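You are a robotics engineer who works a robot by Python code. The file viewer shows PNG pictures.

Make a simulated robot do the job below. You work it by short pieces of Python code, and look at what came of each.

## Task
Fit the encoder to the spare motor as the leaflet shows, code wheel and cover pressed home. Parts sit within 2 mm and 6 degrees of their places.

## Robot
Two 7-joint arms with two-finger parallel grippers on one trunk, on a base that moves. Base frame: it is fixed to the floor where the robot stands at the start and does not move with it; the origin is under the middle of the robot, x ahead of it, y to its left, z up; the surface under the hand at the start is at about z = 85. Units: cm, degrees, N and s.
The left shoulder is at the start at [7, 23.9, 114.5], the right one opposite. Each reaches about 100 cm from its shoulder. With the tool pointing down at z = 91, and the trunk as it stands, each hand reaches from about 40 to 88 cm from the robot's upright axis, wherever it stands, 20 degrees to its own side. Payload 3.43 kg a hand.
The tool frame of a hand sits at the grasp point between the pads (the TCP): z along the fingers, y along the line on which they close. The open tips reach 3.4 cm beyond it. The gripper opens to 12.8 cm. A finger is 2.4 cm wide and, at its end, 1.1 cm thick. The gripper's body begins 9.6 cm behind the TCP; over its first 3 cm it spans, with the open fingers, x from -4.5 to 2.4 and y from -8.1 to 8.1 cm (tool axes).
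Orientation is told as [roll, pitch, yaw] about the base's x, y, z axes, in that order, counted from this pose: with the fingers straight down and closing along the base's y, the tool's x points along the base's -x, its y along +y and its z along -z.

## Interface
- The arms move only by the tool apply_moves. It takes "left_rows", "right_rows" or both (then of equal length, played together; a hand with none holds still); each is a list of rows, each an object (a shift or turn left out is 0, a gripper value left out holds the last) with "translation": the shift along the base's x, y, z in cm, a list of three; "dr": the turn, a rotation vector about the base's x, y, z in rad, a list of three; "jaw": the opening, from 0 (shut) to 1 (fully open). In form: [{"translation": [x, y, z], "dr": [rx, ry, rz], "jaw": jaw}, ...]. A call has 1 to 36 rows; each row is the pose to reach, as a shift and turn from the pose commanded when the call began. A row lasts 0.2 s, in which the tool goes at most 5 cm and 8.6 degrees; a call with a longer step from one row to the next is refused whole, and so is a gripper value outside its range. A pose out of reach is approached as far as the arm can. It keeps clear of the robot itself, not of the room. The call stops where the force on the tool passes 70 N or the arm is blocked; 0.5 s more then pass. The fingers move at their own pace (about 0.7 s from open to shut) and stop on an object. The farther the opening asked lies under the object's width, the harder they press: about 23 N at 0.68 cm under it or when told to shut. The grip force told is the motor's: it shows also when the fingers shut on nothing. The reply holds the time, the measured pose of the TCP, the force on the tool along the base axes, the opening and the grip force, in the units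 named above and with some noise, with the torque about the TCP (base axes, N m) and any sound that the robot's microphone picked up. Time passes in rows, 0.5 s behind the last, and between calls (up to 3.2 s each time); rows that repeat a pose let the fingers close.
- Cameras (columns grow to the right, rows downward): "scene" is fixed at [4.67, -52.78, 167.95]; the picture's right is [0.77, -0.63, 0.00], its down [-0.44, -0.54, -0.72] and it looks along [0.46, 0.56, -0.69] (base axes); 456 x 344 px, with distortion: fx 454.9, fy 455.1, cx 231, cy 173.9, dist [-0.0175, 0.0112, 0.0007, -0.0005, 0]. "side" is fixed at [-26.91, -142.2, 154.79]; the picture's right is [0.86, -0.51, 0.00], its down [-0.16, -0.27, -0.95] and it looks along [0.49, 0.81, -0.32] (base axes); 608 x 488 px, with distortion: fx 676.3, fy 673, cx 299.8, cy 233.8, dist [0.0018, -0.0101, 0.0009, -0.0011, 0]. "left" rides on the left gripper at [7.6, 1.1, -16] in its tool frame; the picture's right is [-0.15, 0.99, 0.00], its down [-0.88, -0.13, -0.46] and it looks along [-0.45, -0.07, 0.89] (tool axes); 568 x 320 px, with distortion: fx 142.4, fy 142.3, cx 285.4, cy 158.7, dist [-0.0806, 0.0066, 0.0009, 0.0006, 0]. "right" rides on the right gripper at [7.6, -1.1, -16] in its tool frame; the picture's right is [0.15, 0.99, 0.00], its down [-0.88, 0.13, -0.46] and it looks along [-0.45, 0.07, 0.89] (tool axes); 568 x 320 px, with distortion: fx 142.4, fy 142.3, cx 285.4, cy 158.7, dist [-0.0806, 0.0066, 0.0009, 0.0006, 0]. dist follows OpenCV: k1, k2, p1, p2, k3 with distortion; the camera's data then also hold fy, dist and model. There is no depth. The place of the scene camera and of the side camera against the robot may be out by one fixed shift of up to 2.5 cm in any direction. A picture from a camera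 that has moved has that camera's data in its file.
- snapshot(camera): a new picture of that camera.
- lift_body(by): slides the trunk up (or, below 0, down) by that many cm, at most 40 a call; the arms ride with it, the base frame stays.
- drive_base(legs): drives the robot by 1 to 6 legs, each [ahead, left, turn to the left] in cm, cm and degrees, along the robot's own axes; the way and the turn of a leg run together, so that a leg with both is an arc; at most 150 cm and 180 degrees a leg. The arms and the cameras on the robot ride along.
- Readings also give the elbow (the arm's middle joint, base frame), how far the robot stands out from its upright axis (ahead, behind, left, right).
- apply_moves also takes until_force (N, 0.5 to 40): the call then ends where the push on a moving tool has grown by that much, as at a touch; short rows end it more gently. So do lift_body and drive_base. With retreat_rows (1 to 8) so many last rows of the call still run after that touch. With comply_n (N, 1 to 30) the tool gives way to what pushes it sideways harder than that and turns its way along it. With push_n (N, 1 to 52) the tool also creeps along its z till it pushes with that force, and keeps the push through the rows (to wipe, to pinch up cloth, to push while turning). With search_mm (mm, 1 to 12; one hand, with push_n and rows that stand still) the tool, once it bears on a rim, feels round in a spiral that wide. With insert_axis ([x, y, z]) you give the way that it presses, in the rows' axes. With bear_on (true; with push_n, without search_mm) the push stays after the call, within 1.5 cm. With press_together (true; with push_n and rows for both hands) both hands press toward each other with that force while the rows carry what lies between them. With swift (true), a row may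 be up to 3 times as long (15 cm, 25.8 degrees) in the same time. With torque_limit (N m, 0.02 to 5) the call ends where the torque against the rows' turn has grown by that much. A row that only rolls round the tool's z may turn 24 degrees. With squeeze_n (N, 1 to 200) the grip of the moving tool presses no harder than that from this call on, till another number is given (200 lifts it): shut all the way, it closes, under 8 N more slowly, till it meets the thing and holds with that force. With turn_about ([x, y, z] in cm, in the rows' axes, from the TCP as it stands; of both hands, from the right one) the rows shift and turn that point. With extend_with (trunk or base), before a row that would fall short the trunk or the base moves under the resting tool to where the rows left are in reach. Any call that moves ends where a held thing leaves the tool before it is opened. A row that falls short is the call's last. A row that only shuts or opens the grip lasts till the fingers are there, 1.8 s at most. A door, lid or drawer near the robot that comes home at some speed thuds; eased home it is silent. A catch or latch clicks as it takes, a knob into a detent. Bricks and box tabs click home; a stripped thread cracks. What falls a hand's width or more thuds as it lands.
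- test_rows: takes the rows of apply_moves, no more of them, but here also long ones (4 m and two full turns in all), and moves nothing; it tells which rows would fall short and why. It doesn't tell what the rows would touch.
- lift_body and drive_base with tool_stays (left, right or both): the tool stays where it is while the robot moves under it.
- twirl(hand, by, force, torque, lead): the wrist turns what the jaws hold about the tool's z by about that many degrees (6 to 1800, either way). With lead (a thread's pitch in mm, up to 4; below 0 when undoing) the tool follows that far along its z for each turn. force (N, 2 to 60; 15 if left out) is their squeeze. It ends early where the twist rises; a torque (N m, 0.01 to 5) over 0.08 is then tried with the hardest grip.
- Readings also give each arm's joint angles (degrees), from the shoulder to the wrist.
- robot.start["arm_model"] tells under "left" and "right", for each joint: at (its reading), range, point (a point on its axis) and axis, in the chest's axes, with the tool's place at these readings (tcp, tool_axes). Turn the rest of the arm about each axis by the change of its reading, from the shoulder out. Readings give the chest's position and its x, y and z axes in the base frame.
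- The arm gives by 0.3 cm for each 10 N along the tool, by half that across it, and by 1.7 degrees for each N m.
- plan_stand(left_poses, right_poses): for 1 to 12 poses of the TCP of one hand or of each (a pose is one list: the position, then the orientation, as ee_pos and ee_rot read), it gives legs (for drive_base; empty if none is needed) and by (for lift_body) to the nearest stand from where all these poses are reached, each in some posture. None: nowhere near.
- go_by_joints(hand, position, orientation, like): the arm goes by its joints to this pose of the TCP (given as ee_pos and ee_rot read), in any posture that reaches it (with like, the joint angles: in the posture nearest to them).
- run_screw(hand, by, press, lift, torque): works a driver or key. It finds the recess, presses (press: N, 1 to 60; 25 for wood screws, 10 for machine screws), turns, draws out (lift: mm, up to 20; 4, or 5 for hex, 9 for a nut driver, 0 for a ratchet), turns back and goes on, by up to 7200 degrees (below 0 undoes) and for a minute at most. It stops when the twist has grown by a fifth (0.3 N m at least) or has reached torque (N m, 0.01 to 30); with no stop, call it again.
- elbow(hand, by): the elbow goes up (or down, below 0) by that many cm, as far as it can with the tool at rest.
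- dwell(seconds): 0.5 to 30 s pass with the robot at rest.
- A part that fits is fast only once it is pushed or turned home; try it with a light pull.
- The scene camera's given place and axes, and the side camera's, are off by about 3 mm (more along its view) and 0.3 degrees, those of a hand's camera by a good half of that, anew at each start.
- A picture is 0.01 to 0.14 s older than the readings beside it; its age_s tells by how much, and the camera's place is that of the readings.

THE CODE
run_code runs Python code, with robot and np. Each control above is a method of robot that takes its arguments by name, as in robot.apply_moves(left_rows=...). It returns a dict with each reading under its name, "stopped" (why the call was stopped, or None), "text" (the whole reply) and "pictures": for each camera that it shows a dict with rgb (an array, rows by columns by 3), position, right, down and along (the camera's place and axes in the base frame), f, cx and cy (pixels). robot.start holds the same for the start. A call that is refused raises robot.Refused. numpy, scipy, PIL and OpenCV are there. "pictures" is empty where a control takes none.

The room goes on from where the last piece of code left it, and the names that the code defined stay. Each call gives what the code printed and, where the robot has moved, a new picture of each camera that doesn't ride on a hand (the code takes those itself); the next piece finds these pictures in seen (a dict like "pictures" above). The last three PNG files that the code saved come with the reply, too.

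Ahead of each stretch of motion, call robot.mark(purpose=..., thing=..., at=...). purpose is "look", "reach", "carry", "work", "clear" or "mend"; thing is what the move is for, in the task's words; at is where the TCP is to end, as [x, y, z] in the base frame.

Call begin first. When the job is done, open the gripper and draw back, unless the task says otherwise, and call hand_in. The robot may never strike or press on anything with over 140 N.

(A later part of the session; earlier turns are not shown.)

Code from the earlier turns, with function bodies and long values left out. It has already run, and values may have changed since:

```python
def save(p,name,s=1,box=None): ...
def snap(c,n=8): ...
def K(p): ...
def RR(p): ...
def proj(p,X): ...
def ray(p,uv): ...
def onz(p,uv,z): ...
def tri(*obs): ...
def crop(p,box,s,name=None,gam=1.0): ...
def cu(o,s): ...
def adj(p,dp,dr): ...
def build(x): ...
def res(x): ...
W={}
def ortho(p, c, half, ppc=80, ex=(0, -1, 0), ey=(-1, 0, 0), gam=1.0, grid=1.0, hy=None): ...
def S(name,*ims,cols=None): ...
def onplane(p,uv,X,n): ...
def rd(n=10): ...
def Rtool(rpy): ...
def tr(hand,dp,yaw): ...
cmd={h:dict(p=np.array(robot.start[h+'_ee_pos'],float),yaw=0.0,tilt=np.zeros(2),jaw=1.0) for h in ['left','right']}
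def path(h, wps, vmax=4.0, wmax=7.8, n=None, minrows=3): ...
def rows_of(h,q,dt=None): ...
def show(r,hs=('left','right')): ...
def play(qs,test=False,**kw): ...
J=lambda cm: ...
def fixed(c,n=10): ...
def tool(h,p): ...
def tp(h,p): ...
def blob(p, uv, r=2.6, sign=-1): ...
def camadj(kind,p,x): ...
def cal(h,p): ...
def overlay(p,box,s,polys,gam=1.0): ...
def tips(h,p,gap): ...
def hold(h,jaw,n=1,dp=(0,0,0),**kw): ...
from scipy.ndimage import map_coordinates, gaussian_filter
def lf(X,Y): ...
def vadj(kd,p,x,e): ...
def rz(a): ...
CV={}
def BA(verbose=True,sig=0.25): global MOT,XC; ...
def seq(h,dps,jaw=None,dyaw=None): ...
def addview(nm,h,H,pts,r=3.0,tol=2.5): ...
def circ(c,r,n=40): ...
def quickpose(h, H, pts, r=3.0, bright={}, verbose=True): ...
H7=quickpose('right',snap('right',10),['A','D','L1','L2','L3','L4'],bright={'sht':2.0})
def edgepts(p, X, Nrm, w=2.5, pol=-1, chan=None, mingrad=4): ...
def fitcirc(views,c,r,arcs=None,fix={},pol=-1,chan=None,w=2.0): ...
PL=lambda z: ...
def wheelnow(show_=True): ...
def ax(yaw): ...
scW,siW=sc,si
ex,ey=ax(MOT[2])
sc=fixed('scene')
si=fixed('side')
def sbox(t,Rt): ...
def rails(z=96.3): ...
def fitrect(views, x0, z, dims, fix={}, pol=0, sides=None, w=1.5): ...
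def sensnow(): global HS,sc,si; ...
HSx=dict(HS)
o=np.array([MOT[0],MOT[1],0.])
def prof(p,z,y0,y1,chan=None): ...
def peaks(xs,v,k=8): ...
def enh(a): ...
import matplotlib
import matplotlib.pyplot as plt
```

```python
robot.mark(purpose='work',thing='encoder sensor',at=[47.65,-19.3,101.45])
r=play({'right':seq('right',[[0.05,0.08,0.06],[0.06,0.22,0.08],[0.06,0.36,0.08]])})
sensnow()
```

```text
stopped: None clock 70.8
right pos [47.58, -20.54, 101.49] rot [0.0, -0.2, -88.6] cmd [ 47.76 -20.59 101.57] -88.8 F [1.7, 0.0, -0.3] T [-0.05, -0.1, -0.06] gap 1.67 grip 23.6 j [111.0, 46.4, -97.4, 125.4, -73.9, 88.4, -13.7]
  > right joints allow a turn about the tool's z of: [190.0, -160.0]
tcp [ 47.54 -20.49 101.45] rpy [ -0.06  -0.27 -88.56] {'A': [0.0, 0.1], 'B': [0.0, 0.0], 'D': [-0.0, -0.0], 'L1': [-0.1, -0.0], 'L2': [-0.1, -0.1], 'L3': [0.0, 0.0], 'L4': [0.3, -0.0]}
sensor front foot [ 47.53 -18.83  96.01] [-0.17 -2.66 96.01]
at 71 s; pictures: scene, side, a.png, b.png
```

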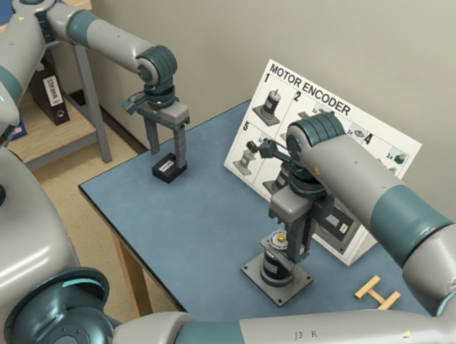

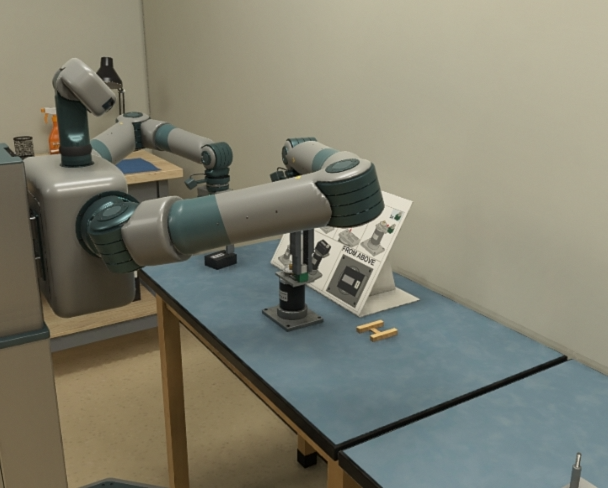

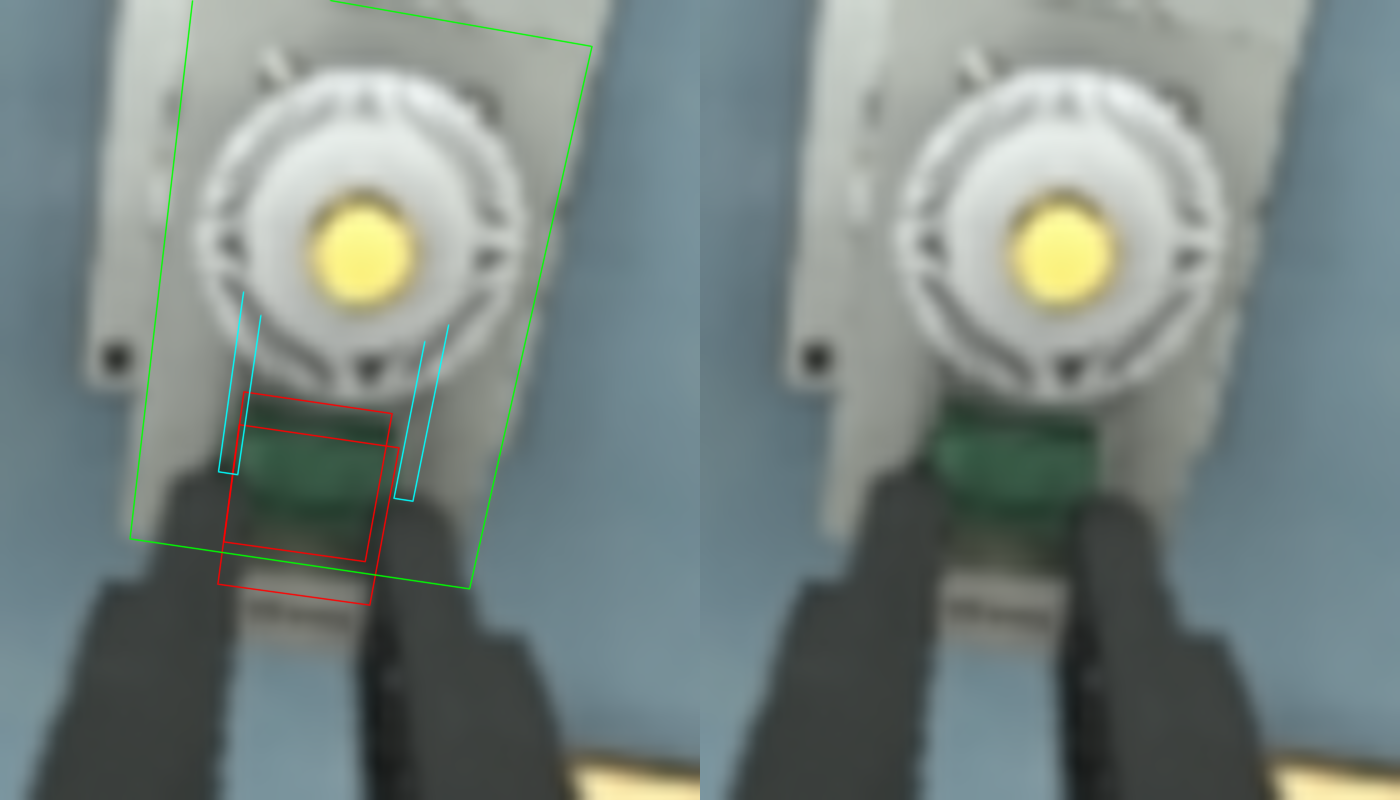

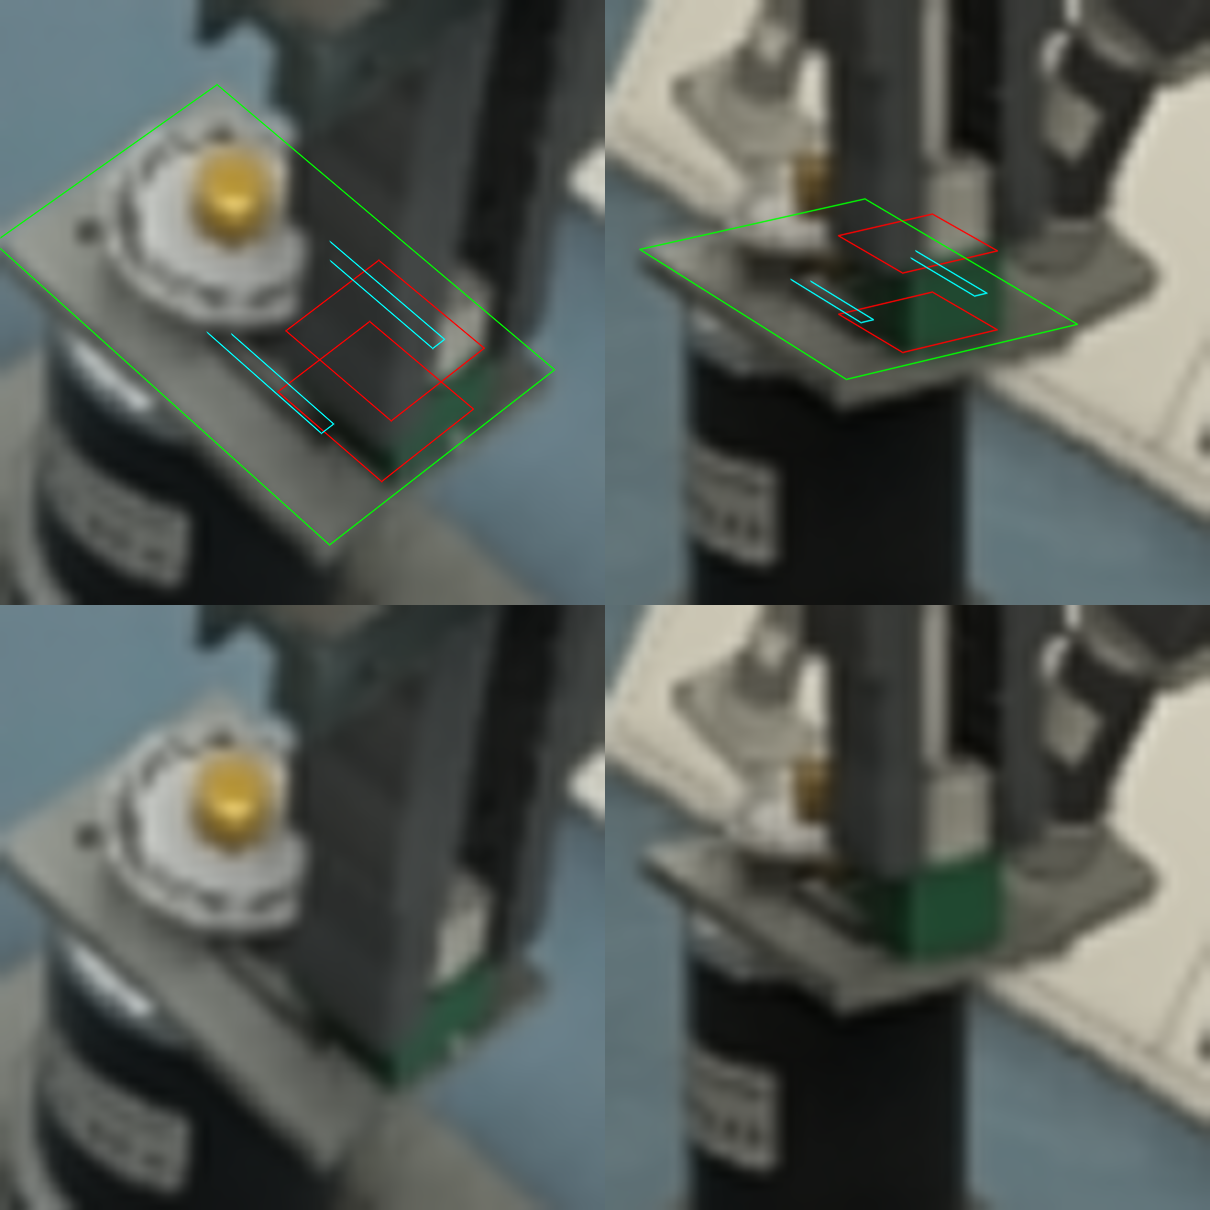

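```python
ys=np.r_[0.1,0.22,0.36,0.5,0.64,0.78,0.92,1.04,1.14,1.24,1.34,1.44,1.54,1.64]
r=play({'right':seq('right',[[0.15*min(1,(i+1)/2)-0.017*y,y,0] for i,y in enumerate(ys)],dyaw=[-0.3]*len(ys))},until_force=5)
sensnow()
```

```text
stopped: stopped in row 13 (right hand): the force on the tool changed by as much as was asked; the commanded pose now lies on the row's line, as far along as the tool got clock 74.0
right pos [47.51, -19.21, 101.62] rot [-0.2, -0.8, -89.1] cmd [ 47.51 -19.21 101.62] -89.1 F [-0.8, -2.7, 2.5] T [-0.07, -0.01, -0.01] gap 1.67 grip 23.1 j [110.8, 44.0, -97.2, 124.8, -73.7, 88.5, -11.5]
  > right joints allow a turn about the tool's z of: [190.0, -160.0]
  > stopped in row 13 (right hand): the force on the tool changed by as much as was asked; the commanded pose now lies on the row's line, as far along as the tool got
tcp [ 47.63 -19.12 101.41] rpy [ -0.21  -0.73 -89.01] {'A': [-0.0, -0.0], 'B': [0.0, 0.3], 'D': [0.0, -0.1], 'L1': [-0.0, -0.1], 'L2': [-0.1, -0.0], 'L3': [0.1, 0.0], 'L4': [0.1, 0.0]}
sensor front foot [ 47.62 -17.51  95.96] [-0.05 -1.34 95.96]
at 74 s; pictures: scene, side, a.png, b.png
```

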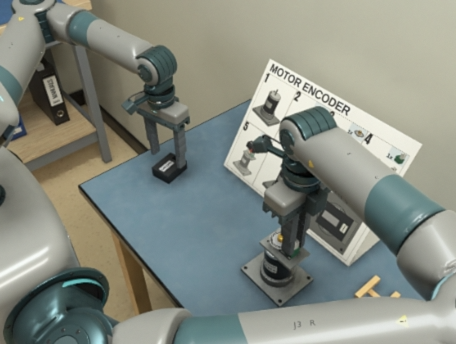

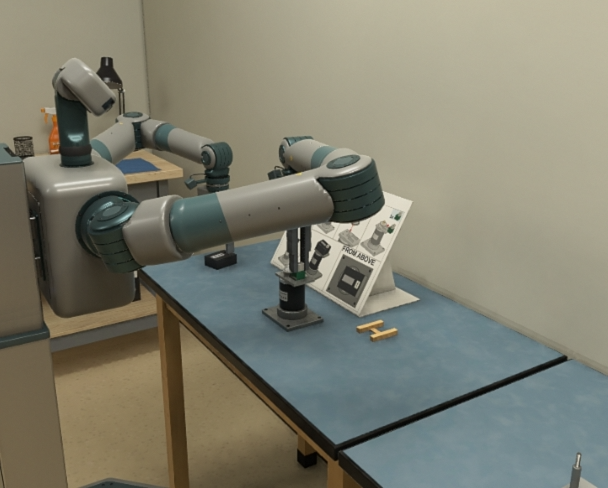

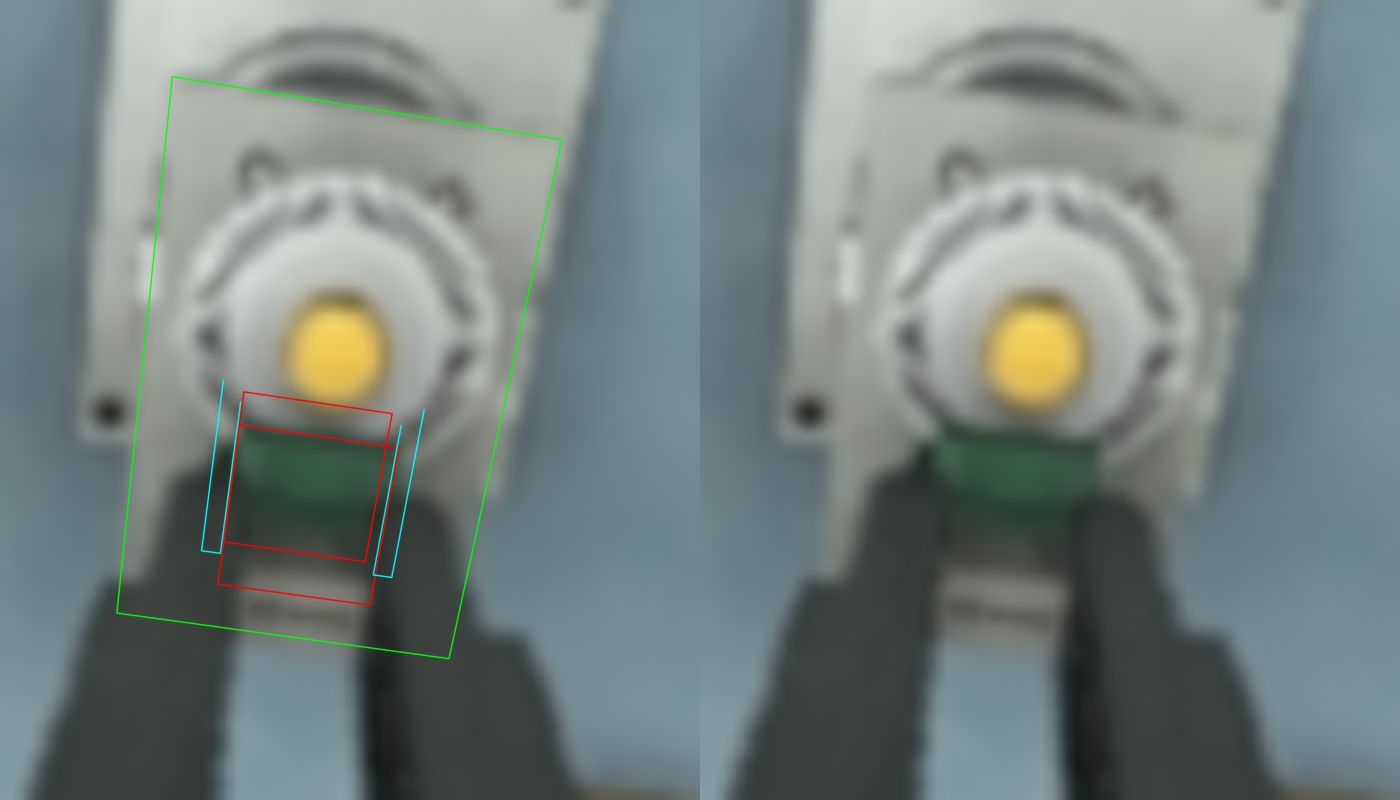

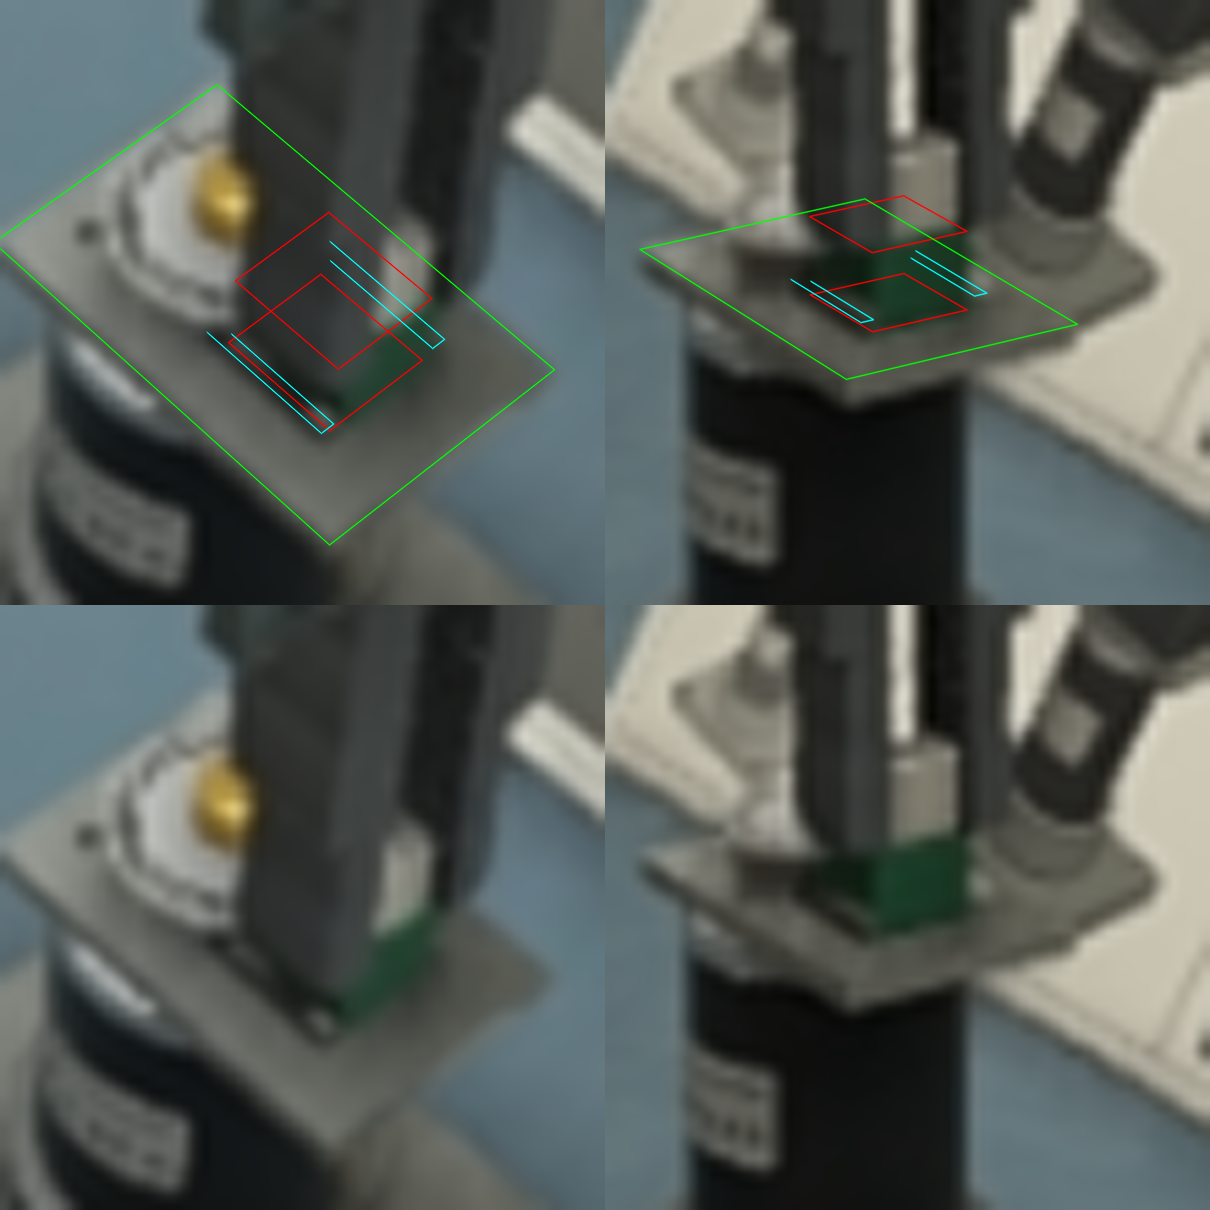

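```python
HC1r=snap('left',12); HC1=cal('left',HC1r); t,Rt=tool('left',HC1r); print(tp('left',HC1r))
f=fitrect([HC1],[47.94,24.85,15.4],87.58,(-3.68,3.68,-2.8,2.8),fix={3:0},pol=0); print(f)
print('label',onz(HC1,cu((245,100),8)(960-650,270),87.6),W['label'])
print('rel to tool',Rt.T@(np.array([f[0][0],f[0][1],87.58])-t))
e1c,e2c=ax(f[0][2])
S('a.png',ortho(HC1,[f[0][0],f[0][1],87.58],4.8,90,-e2c,-e1c,gam=.6,grid=.5))
# the leaflet's top view, seen closely earlier, for the cover's place on the motor
a=ortho(CV['H4'],(W['L1']+W['L2']+W['L3']+W['L4'])/4,7,70,(W['L2']-W['L1'])/np.linalg.norm(W['L2']-W['L1']),(W['L3']-W['L1'])/np.linalg.norm(W['L3']-W['L1']),grid=1,gam=.8)
print(np.linalg.norm(W['L2']-W['L1']),np.linalg.norm(W['L3']-W['L1']))
S('b.png',a)
```

```text
(array([47.85, 24.75, 93.09]), array([ 0.3 , -0.03, 15.28]))
(array([48.04, 24.73, 15.13,  0.  ]), np.float64(0.2054790964000187), [('-x', 25, -0.16), ('+x', 25, -0.22), ('-y', 25, -0.15), ('+y', 11, -0.57)])
label [47.06 24.34 87.6 ] [47.01 24.65 87.68]
rel to tool [-0.18 -0.1   5.51]
10.798213100583142 8.758311523040598
at 74 s; pictures: a.png, b.png
```

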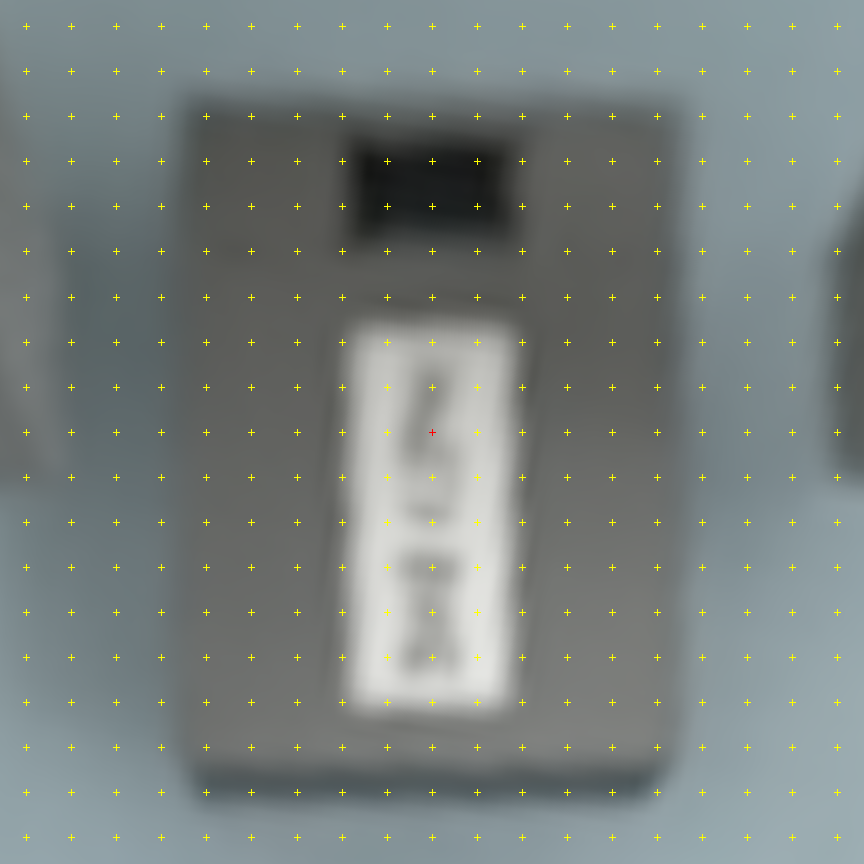

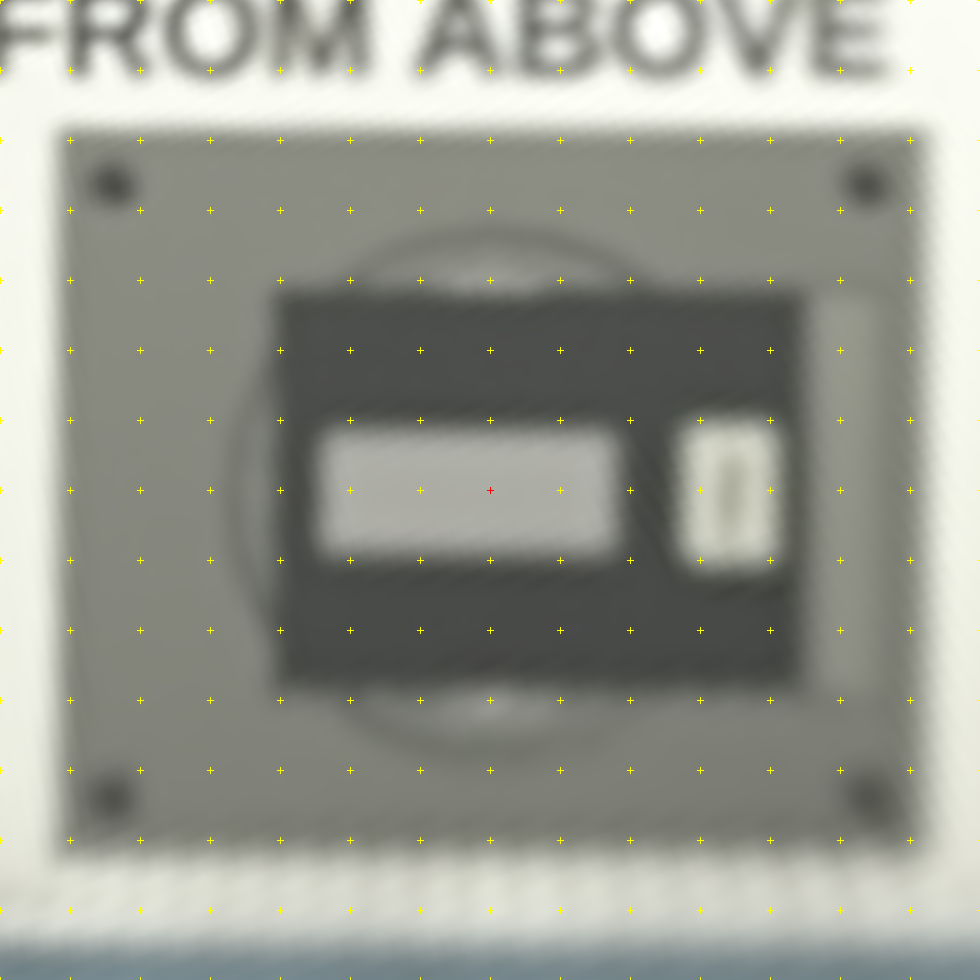

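```python
p0=cmd['right']['p'].copy()
robot.mark(purpose='clear',thing='encoder sensor',at=[57,-38,106])
r=play({'right':seq('right',[[0,0,0],[0,0,0.4],[0,-0.1,1.7],[0,-0.3,3.2]],jaw=J(3.0))})
qr=path('right',[([50.5,-26,107],-89.1,J(3.0)),([57,-38,106],-89.1,J(3.0))],vmax=3.5)
N=len(qr)
ql=path('left',[(cmd['left']['p']+[0.17,-0.04,-3.75],15.25,J(6.8))],n=N)
robot.mark(purpose='reach',thing='encoder cover',at=list(map(float,ql[-1,:3])))
r=play({'left':ql,'right':qr})
HC2r=snap('left',12); HC2=cal('left',HC2r); t,Rt=tool('left',HC2r); print(tp('left',HC2r))
f=fitrect([HC2],[48.0,24.8,15.2],87.58,(-3.66,3.66,-2.78,2.78),fix={3:0},pol=0,sides=[('-x','+x')]); print(f)
scS=fixed('scene',16);siS=fixed('side',16)
print('plate',fitrect([scS],MOT[:3],95.87,(-2.8,2.8,-5.4,3.0),fix={3:0},pol=-1))
S('a.png',overlay(HC2,(245,100,325,190),10,tips('left',HC2r,6.8)))
S('b.png',crop(scS,(255,220,315,275),12),crop(siS,(268,250,328,305),12))
```

```text
stopped: None clock 75.6
right pos [47.77, -19.56, 104.6] rot [-0.2, -0.1, -88.9] cmd [ 47.51 -19.51 104.82] -89.1 F [0.2, -0.1, -0.1] T [-0.02, 0.01, -0.01] gap 3.0 grip 0.0 j [112.9, 44.7, -94.9, 123.0, -70.2, 90.7, -13.2]
  > right joints allow a turn about the tool's z of: [200.0, -160.0]
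stopped: None clock 78.2
left pos [48.15, 24.87, 89.35] rot [-0.2, -0.1, 15.2] cmd [48.11 24.76 89.25] 15.2 F [-0.6, -0.4, -0.6] T [-0.04, -0.01, 0.0] gap 6.74 grip 0.0 j [99.1, 52.6, -103.4, 127.3, 90.3, -81.5, 89.2]
right pos [57.24, -38.17, 105.82] rot [-0.2, -0.1, -88.9] cmd [ 57. -38. 106.] -89.1 F [0.2, 0.3, -0.4] T [0.01, 0.01, 0.01] gap 3.0 grip 0.1 j [112.2, 57.9, -97.1, 101.1, -76.1, 99.4, -47.3]
  > left joints allow a turn about the tool's z of: [260.0, -80.0]
  > right joints allow a turn about the tool's z of: [220.0, -120.0]
(array([48.03, 24.84, 89.39]), array([-0.03, -0.02, 15.22]))
(array([48.03, 24.8 , 15.15,  0.  ]), np.float64(0.16201819322344257), [('-x', 25, -0.23), ('+x', 25, -0.42)])
plate (array([ 47.7 , -16.16,   0.39,   0.  ]), np.float64(0.3110250767149623), [('-x', 25, -0.15), ('+x', 20, -0.36), ('-y', 25, -0.01), ('+y', 25, 0.03)])
at 78 s; pictures: scene, side, a.png, b.png
```

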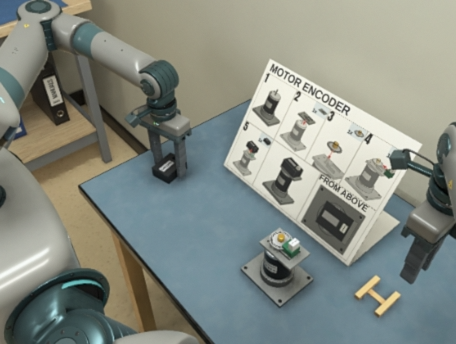

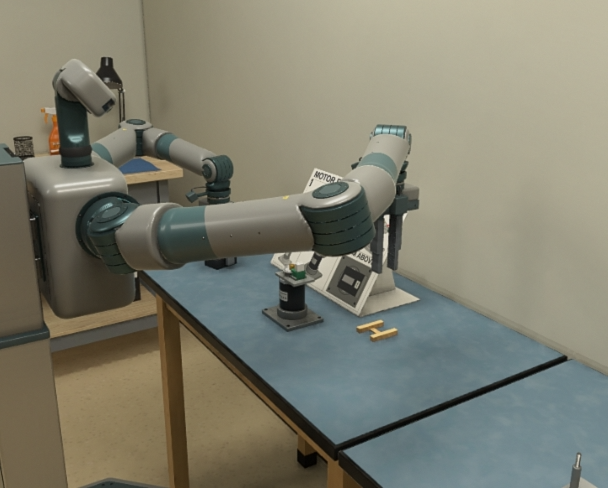

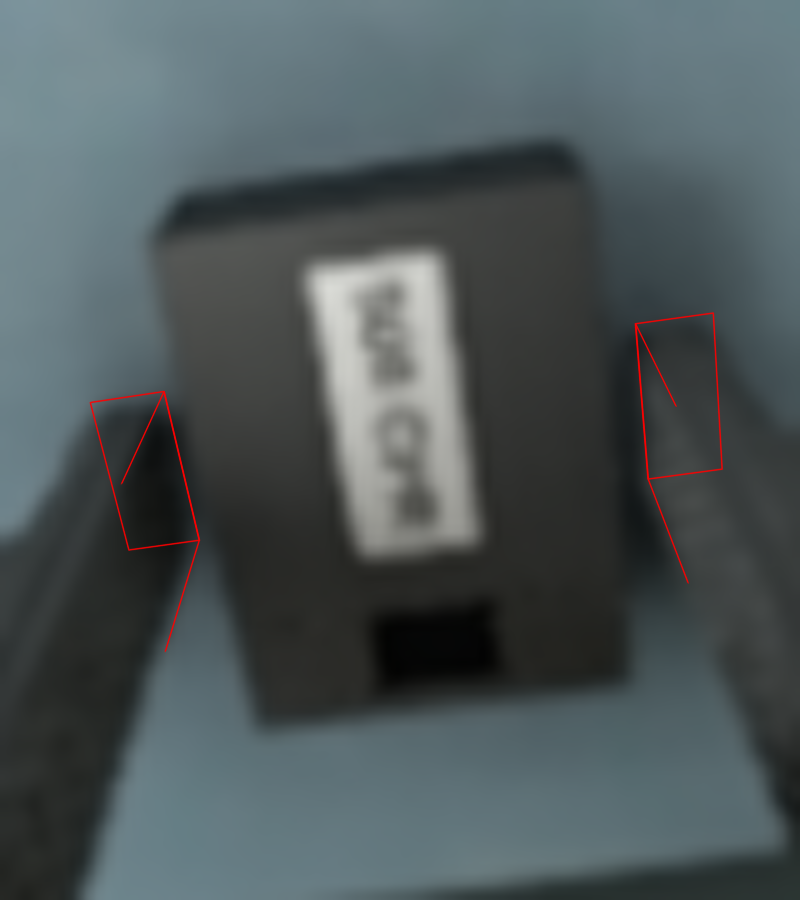

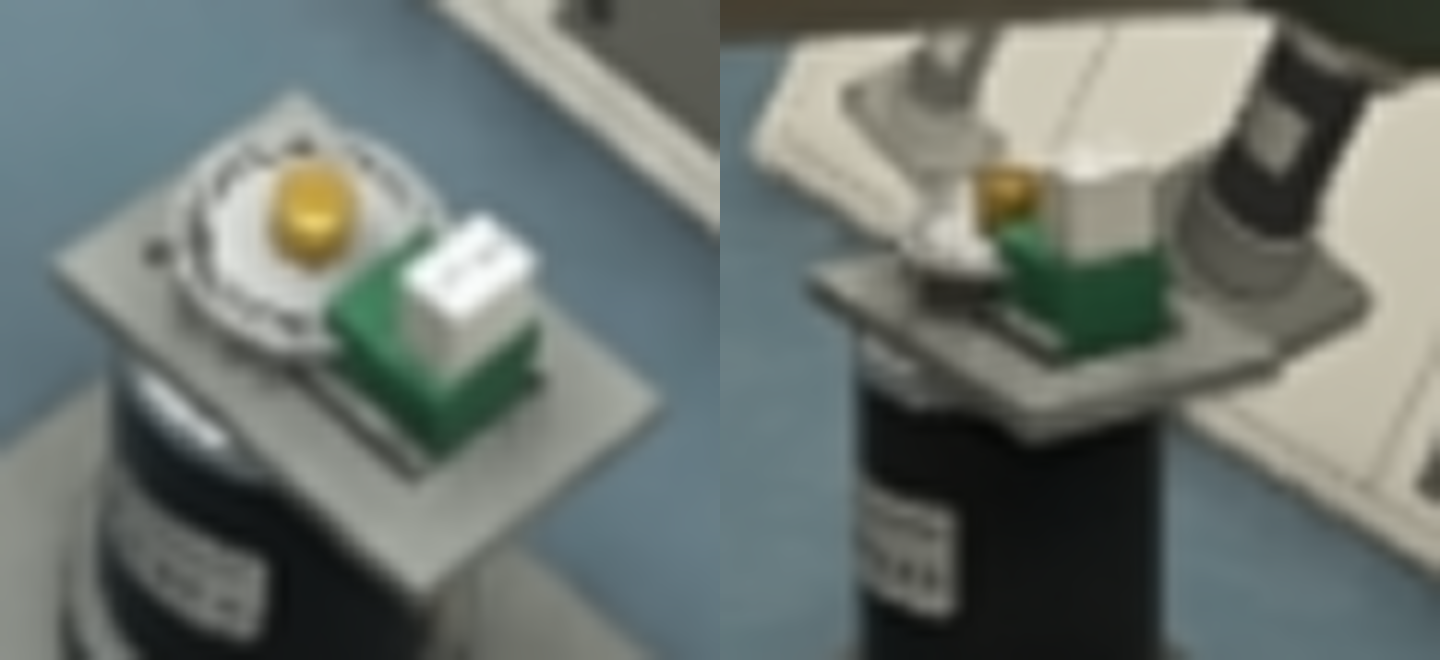

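```python
X,e=tri((scS,cu((255,220),12)(471,264)),(siS,cu((268,250),12)(1103-720,163))); print('connector top',X,e,rz(MOT[2]).T@(X-[MOT[0],MOT[1],0]))
CONN=X
r=hold('left',0.0,1)
HC3r=snap('left',12); HC3=cal('left',HC3r); t,Rt=tool('left',HC3r); print(tp('left',HC3r))
assert 5.2<r['left_finger_gap']<5.8
fc=fitrect([HC3],[48.03,24.8,15.2],87.58,(-3.66,3.66,-2.78,2.78),fix={3:0},pol=0,sides=[('-x','+x')]); print(fc)
fl=fitrect([HC3],[48.03,24.8,15.2],87.59,(-3.1,1.2,-.92,.92),fix={3:0},pol=-1); print('label',fl, Rt.T@(np.r_[fl[0][:2],87.58]-t))
p0=cmd['left']['p'].copy()
goal=np.array([47.68,-16.9,104.65])
q=path('left',[(p0+[0,-0.8,5],13,0),([47.9,13,103],-20,0),([47.7,-11,107.2],-80,0),(goal,-89.3,0)],vmax=4.0)
print(len(q)); play({'left':q},test=True)
robot.mark(purpose='carry',thing='encoder cover',at=[47.68,-16.87,100.25])
r=play({'left':q})
HC4r=snap('left',12); HC4=quickpose('left',HC4r,['A','D','L1','L2','L3','L4'])
sc=fixed('scene');si=fixed('side')
S('a.png',crop(HC3,(240,85,335,185),7,gam=.7),crop(HC4,(240,85,335,185),7,gam=.7))
S('b.png',crop(sc,(255,200,325,275),9,gam=.7),crop(si,(265,235,335,310),9,gam=.7))
```

```text
connector top [ 47.84 -19.37  99.54] [array([ 0.04, -0.02]), array([-0.04,  0.01])] [ 0.14 -3.2  99.54]
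stopped: None clock 79.2
left pos [48.14, 24.88, 89.33] rot [-0.1, -0.1, 15.2] cmd [48.11 24.76 89.25] 15.2 F [0.3, -0.4, 0.5] T [0.01, 0.0, 0.0] gap 5.54 grip 22.5 j [99.1, 52.6, -103.4, 127.3, 90.3, -81.5, 89.3]
  > left joints allow a turn about the tool's z of: [260.0, -80.0]
(array([48.02, 24.85, 89.37]), array([ 0.05, -0.01, 15.24]))
(array([48.04, 24.81, 15.47,  0.  ]), np.float64(0.1554535013341233), [('-x', 25, -0.22), ('+x', 25, -0.4)])
label (array([48.09, 24.78, 15.43, -0.  ]), np.float64(0.20192166631672412), [('-x', 25, 0.34), ('+x', 25, 0.76), ('-y', 25, 0.46), ('+y', 25, 0.43)]) [-0.05 -0.09  1.79]
19
every row is in reach
stopped: None clock 84.3
left pos [47.5, -16.94, 104.91] rot [0.0, 0.1, -89.5] cmd [ 47.68 -16.9  104.65] -89.3 F [0.2, 0.1, -0.2] T [0.03, -0.04, -0.02] gap 5.54 grip 22.9 j [105.2, -5.0, -84.7, 90.4, 105.0, -93.6, 7.1]
  > left joints allow a turn about the tool's z of: [180.0, -190.0]
tcp [ 47.74 -16.98 104.86] rpy [  0.09   0.17 -89.38] {'A': [0.1, 0.0], 'D': [0.1, -0.1], 'L1': [-0.0, -0.1], 'L2': [-0.1, 0.0], 'L3': [0.0, -0.0], 'L4': [-0.3, 0.2]}
at 84 s; pictures: scene, side, a.png, b.png
```

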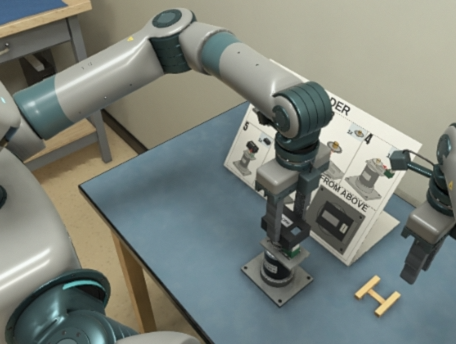

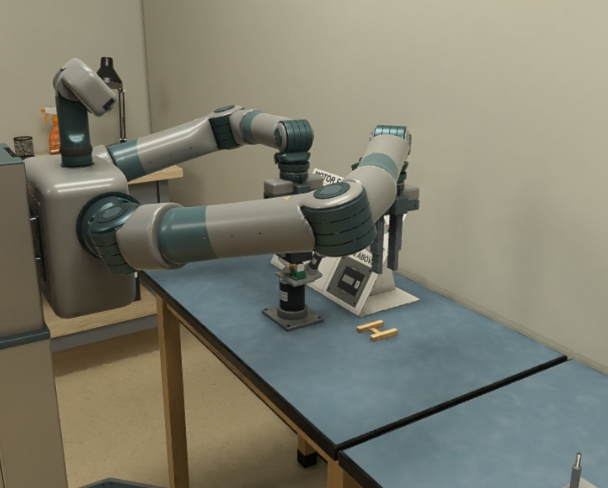

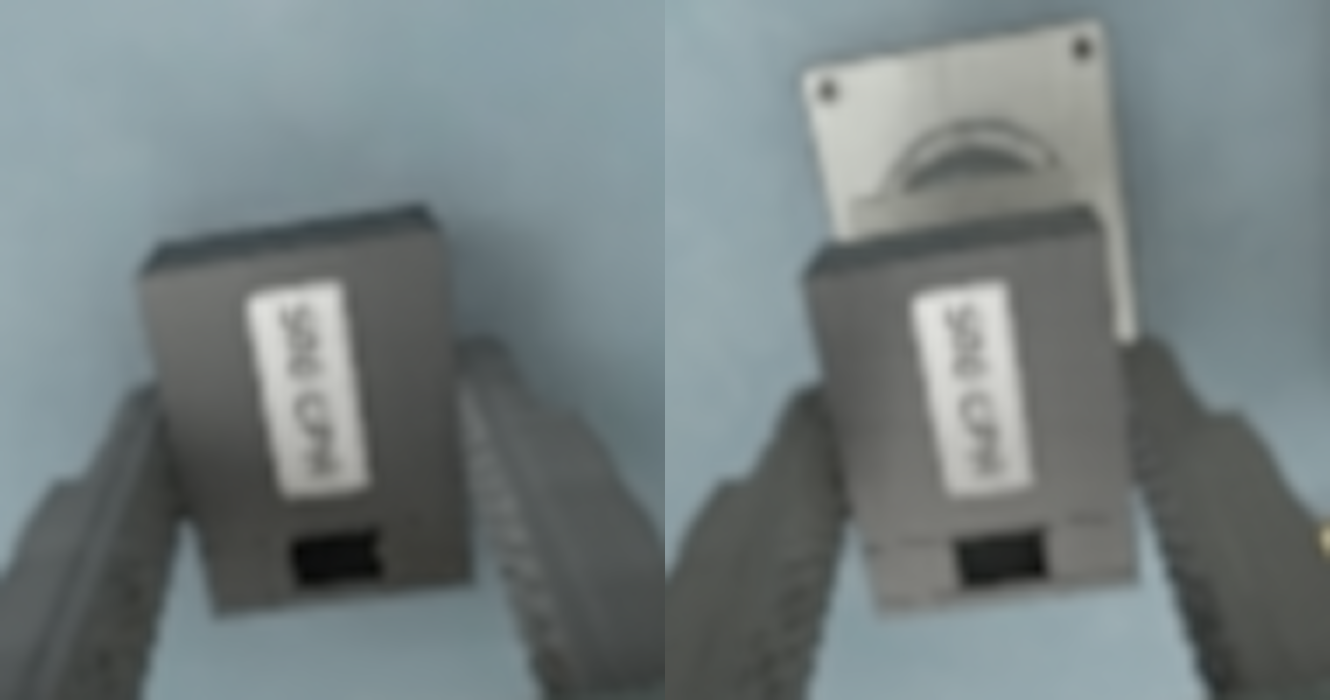

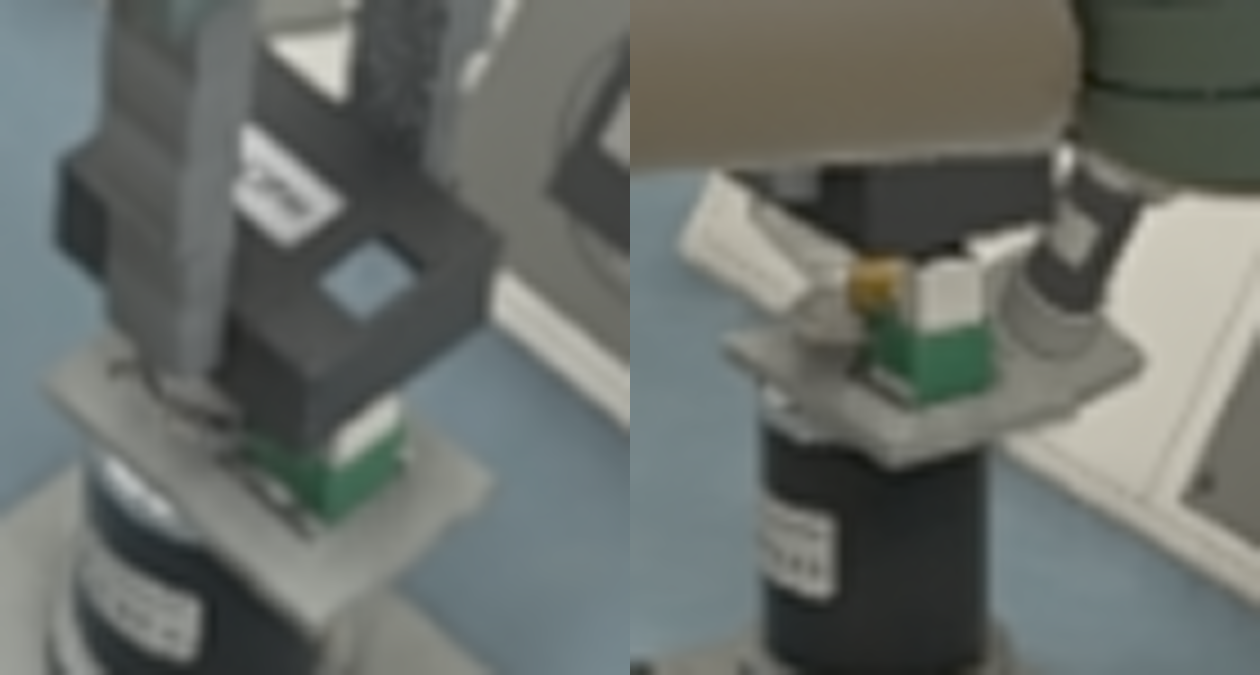

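```python
fcn=fitrect([scS],[47.8,-19.4,0.5],99.47,(-.88,.88,-.6,.6),fix={3:0,2:0.7},pol=-1,w=1.2); print('connector (scene)',fcn)
def covernow(pics=True):
    global HC,sc,si
    HC=quickpose('left',snap('left',12),['A','D','L1','L2','L3','L4']); sc=fixed('scene');si=fixed('side')
    zt=HC['tcp'][2]-1.79
    g=HC['tcp']+HC['Rt']@[-0.03,-0.07,1.79]
    f=fitrect([HC],[g[0],g[1],0.7],zt,(-2.78,2.78,-3.66,3.66),fix={3:0},pol=0,sides=[('-x','+x','-y','+y')]); 
    fl=fitrect([HC],[g[0],g[1],0.7],zt+.01,(-.92,.92,-1.2,3.1),fix={3:0},pol=-1)
    fw=fitrect([HC],[g[0]+.03,g[1]-2.66,0.7],zt,(-.98,.98,-.65,.65),fix={3:0,2:fl[0][2]},pol=0)
    fs=fitrect([sc],[g[0]+.03,g[1]-2.66,0.7],zt,(-.98,.98,-.65,.65),fix={3:0,2:fl[0][2]},pol=0,w=1.2)
    print('top z',zt,'\n outline',f,'\n label',fl,'\n window',fw,'\n window scene',fs)
    print('target centre',np.array([MOT[0],MOT[1],0])-0.69*ey)
    c=np.array([f[0][0],f[0][1],zt]);R=rz(fl[0][2]); B=np.array([[-2.8,3.68,0],[2.8,3.68,0],[2.8,-3.68,0],[-2.8,-3.68,0],[-2.8,3.68,0]])@R.T
    pol=[(c+B,(255,0,0)),(c+B-[0,0,2.55],(255,128,0)),(PL(95.87),(0,255,0))]
    S('a.png',overlay(HC,(245,90,325,185),9,pol,gam=.7),crop(HC,(245,90,325,185),9,gam=.7))
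    S('b.png',overlay(sc,(255,205,320,275),9,pol,gam=.7),overlay(si,(268,245,333,315),9,pol,gam=.7),crop(sc,(255,205,320,275),9,gam=.7),crop(si,(268,245,333,315),9,gam=.7),cols=2)
covernow()
print('plate in hand cam',peaks(*prof(HC,95.87,2.5,2.85),8))
```

```text
connector (scene) (array([ 47.82, -19.36,   0.7 ,   0.  ]), np.float64(0.10134840352139987), [('-x', 25, -0.26), ('+x', 25, -0.25), ('-y', 25, -0.11), ('+y', 25, -0.11)])
tcp [ 47.74 -16.98 104.86] rpy [  0.09   0.17 -89.38] {'A': [0.1, 0.0], 'D': [0.1, -0.1], 'L1': [-0.0, -0.1], 'L2': [-0.1, 0.0], 'L3': [0.0, -0.0], 'L4': [-0.3, 0.3]}
top z 103.06961737622716 
 outline (array([ 47.66, -17.  ,   0.82,   0.  ]), np.float64(0.2891684024436224), [('-x', 23, -0.21), ('+x', 23, -0.24), ('-y', 14, -0.19), ('+y', 25, -0.06)]) 
 label (array([ 47.63, -17.02,  -0.49,  -0.  ]), np.float64(0.2557853745949272), [('-x', 25, 0.53), ('+x', 25, 0.49), ('-y', 25, 0.86), ('+y', 25, 0.38)]) 
 window (array([ 47.67, -19.67,  -0.49,  -0.  ]), np.float64(0.11654834738078573), [('-x', 25, 0.24), ('+x', 25, 0.23), ('-y', 25, 0.15), ('+y', 25, 0.12)]) 
 window scene (array([ 47.65, -19.51,  -0.49,  -0.  ]), np.float64(0.3116875205133018), [('-x', 25, 0.61), ('+x', 25, 0.74), ('-y', 24, 0.09), ('+y', 25, 0.08)])
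target centre [ 47.66 -16.86   0.  ]
plate in hand cam [(-3.22, 175), (-2.82, -101), (-2.24, -23), (-2.02, -23), (-1.44, -22), (-1.16, -23), (-0.78, -19), (2.82, 45)]
at 84 s; pictures: a.png, b.png
```

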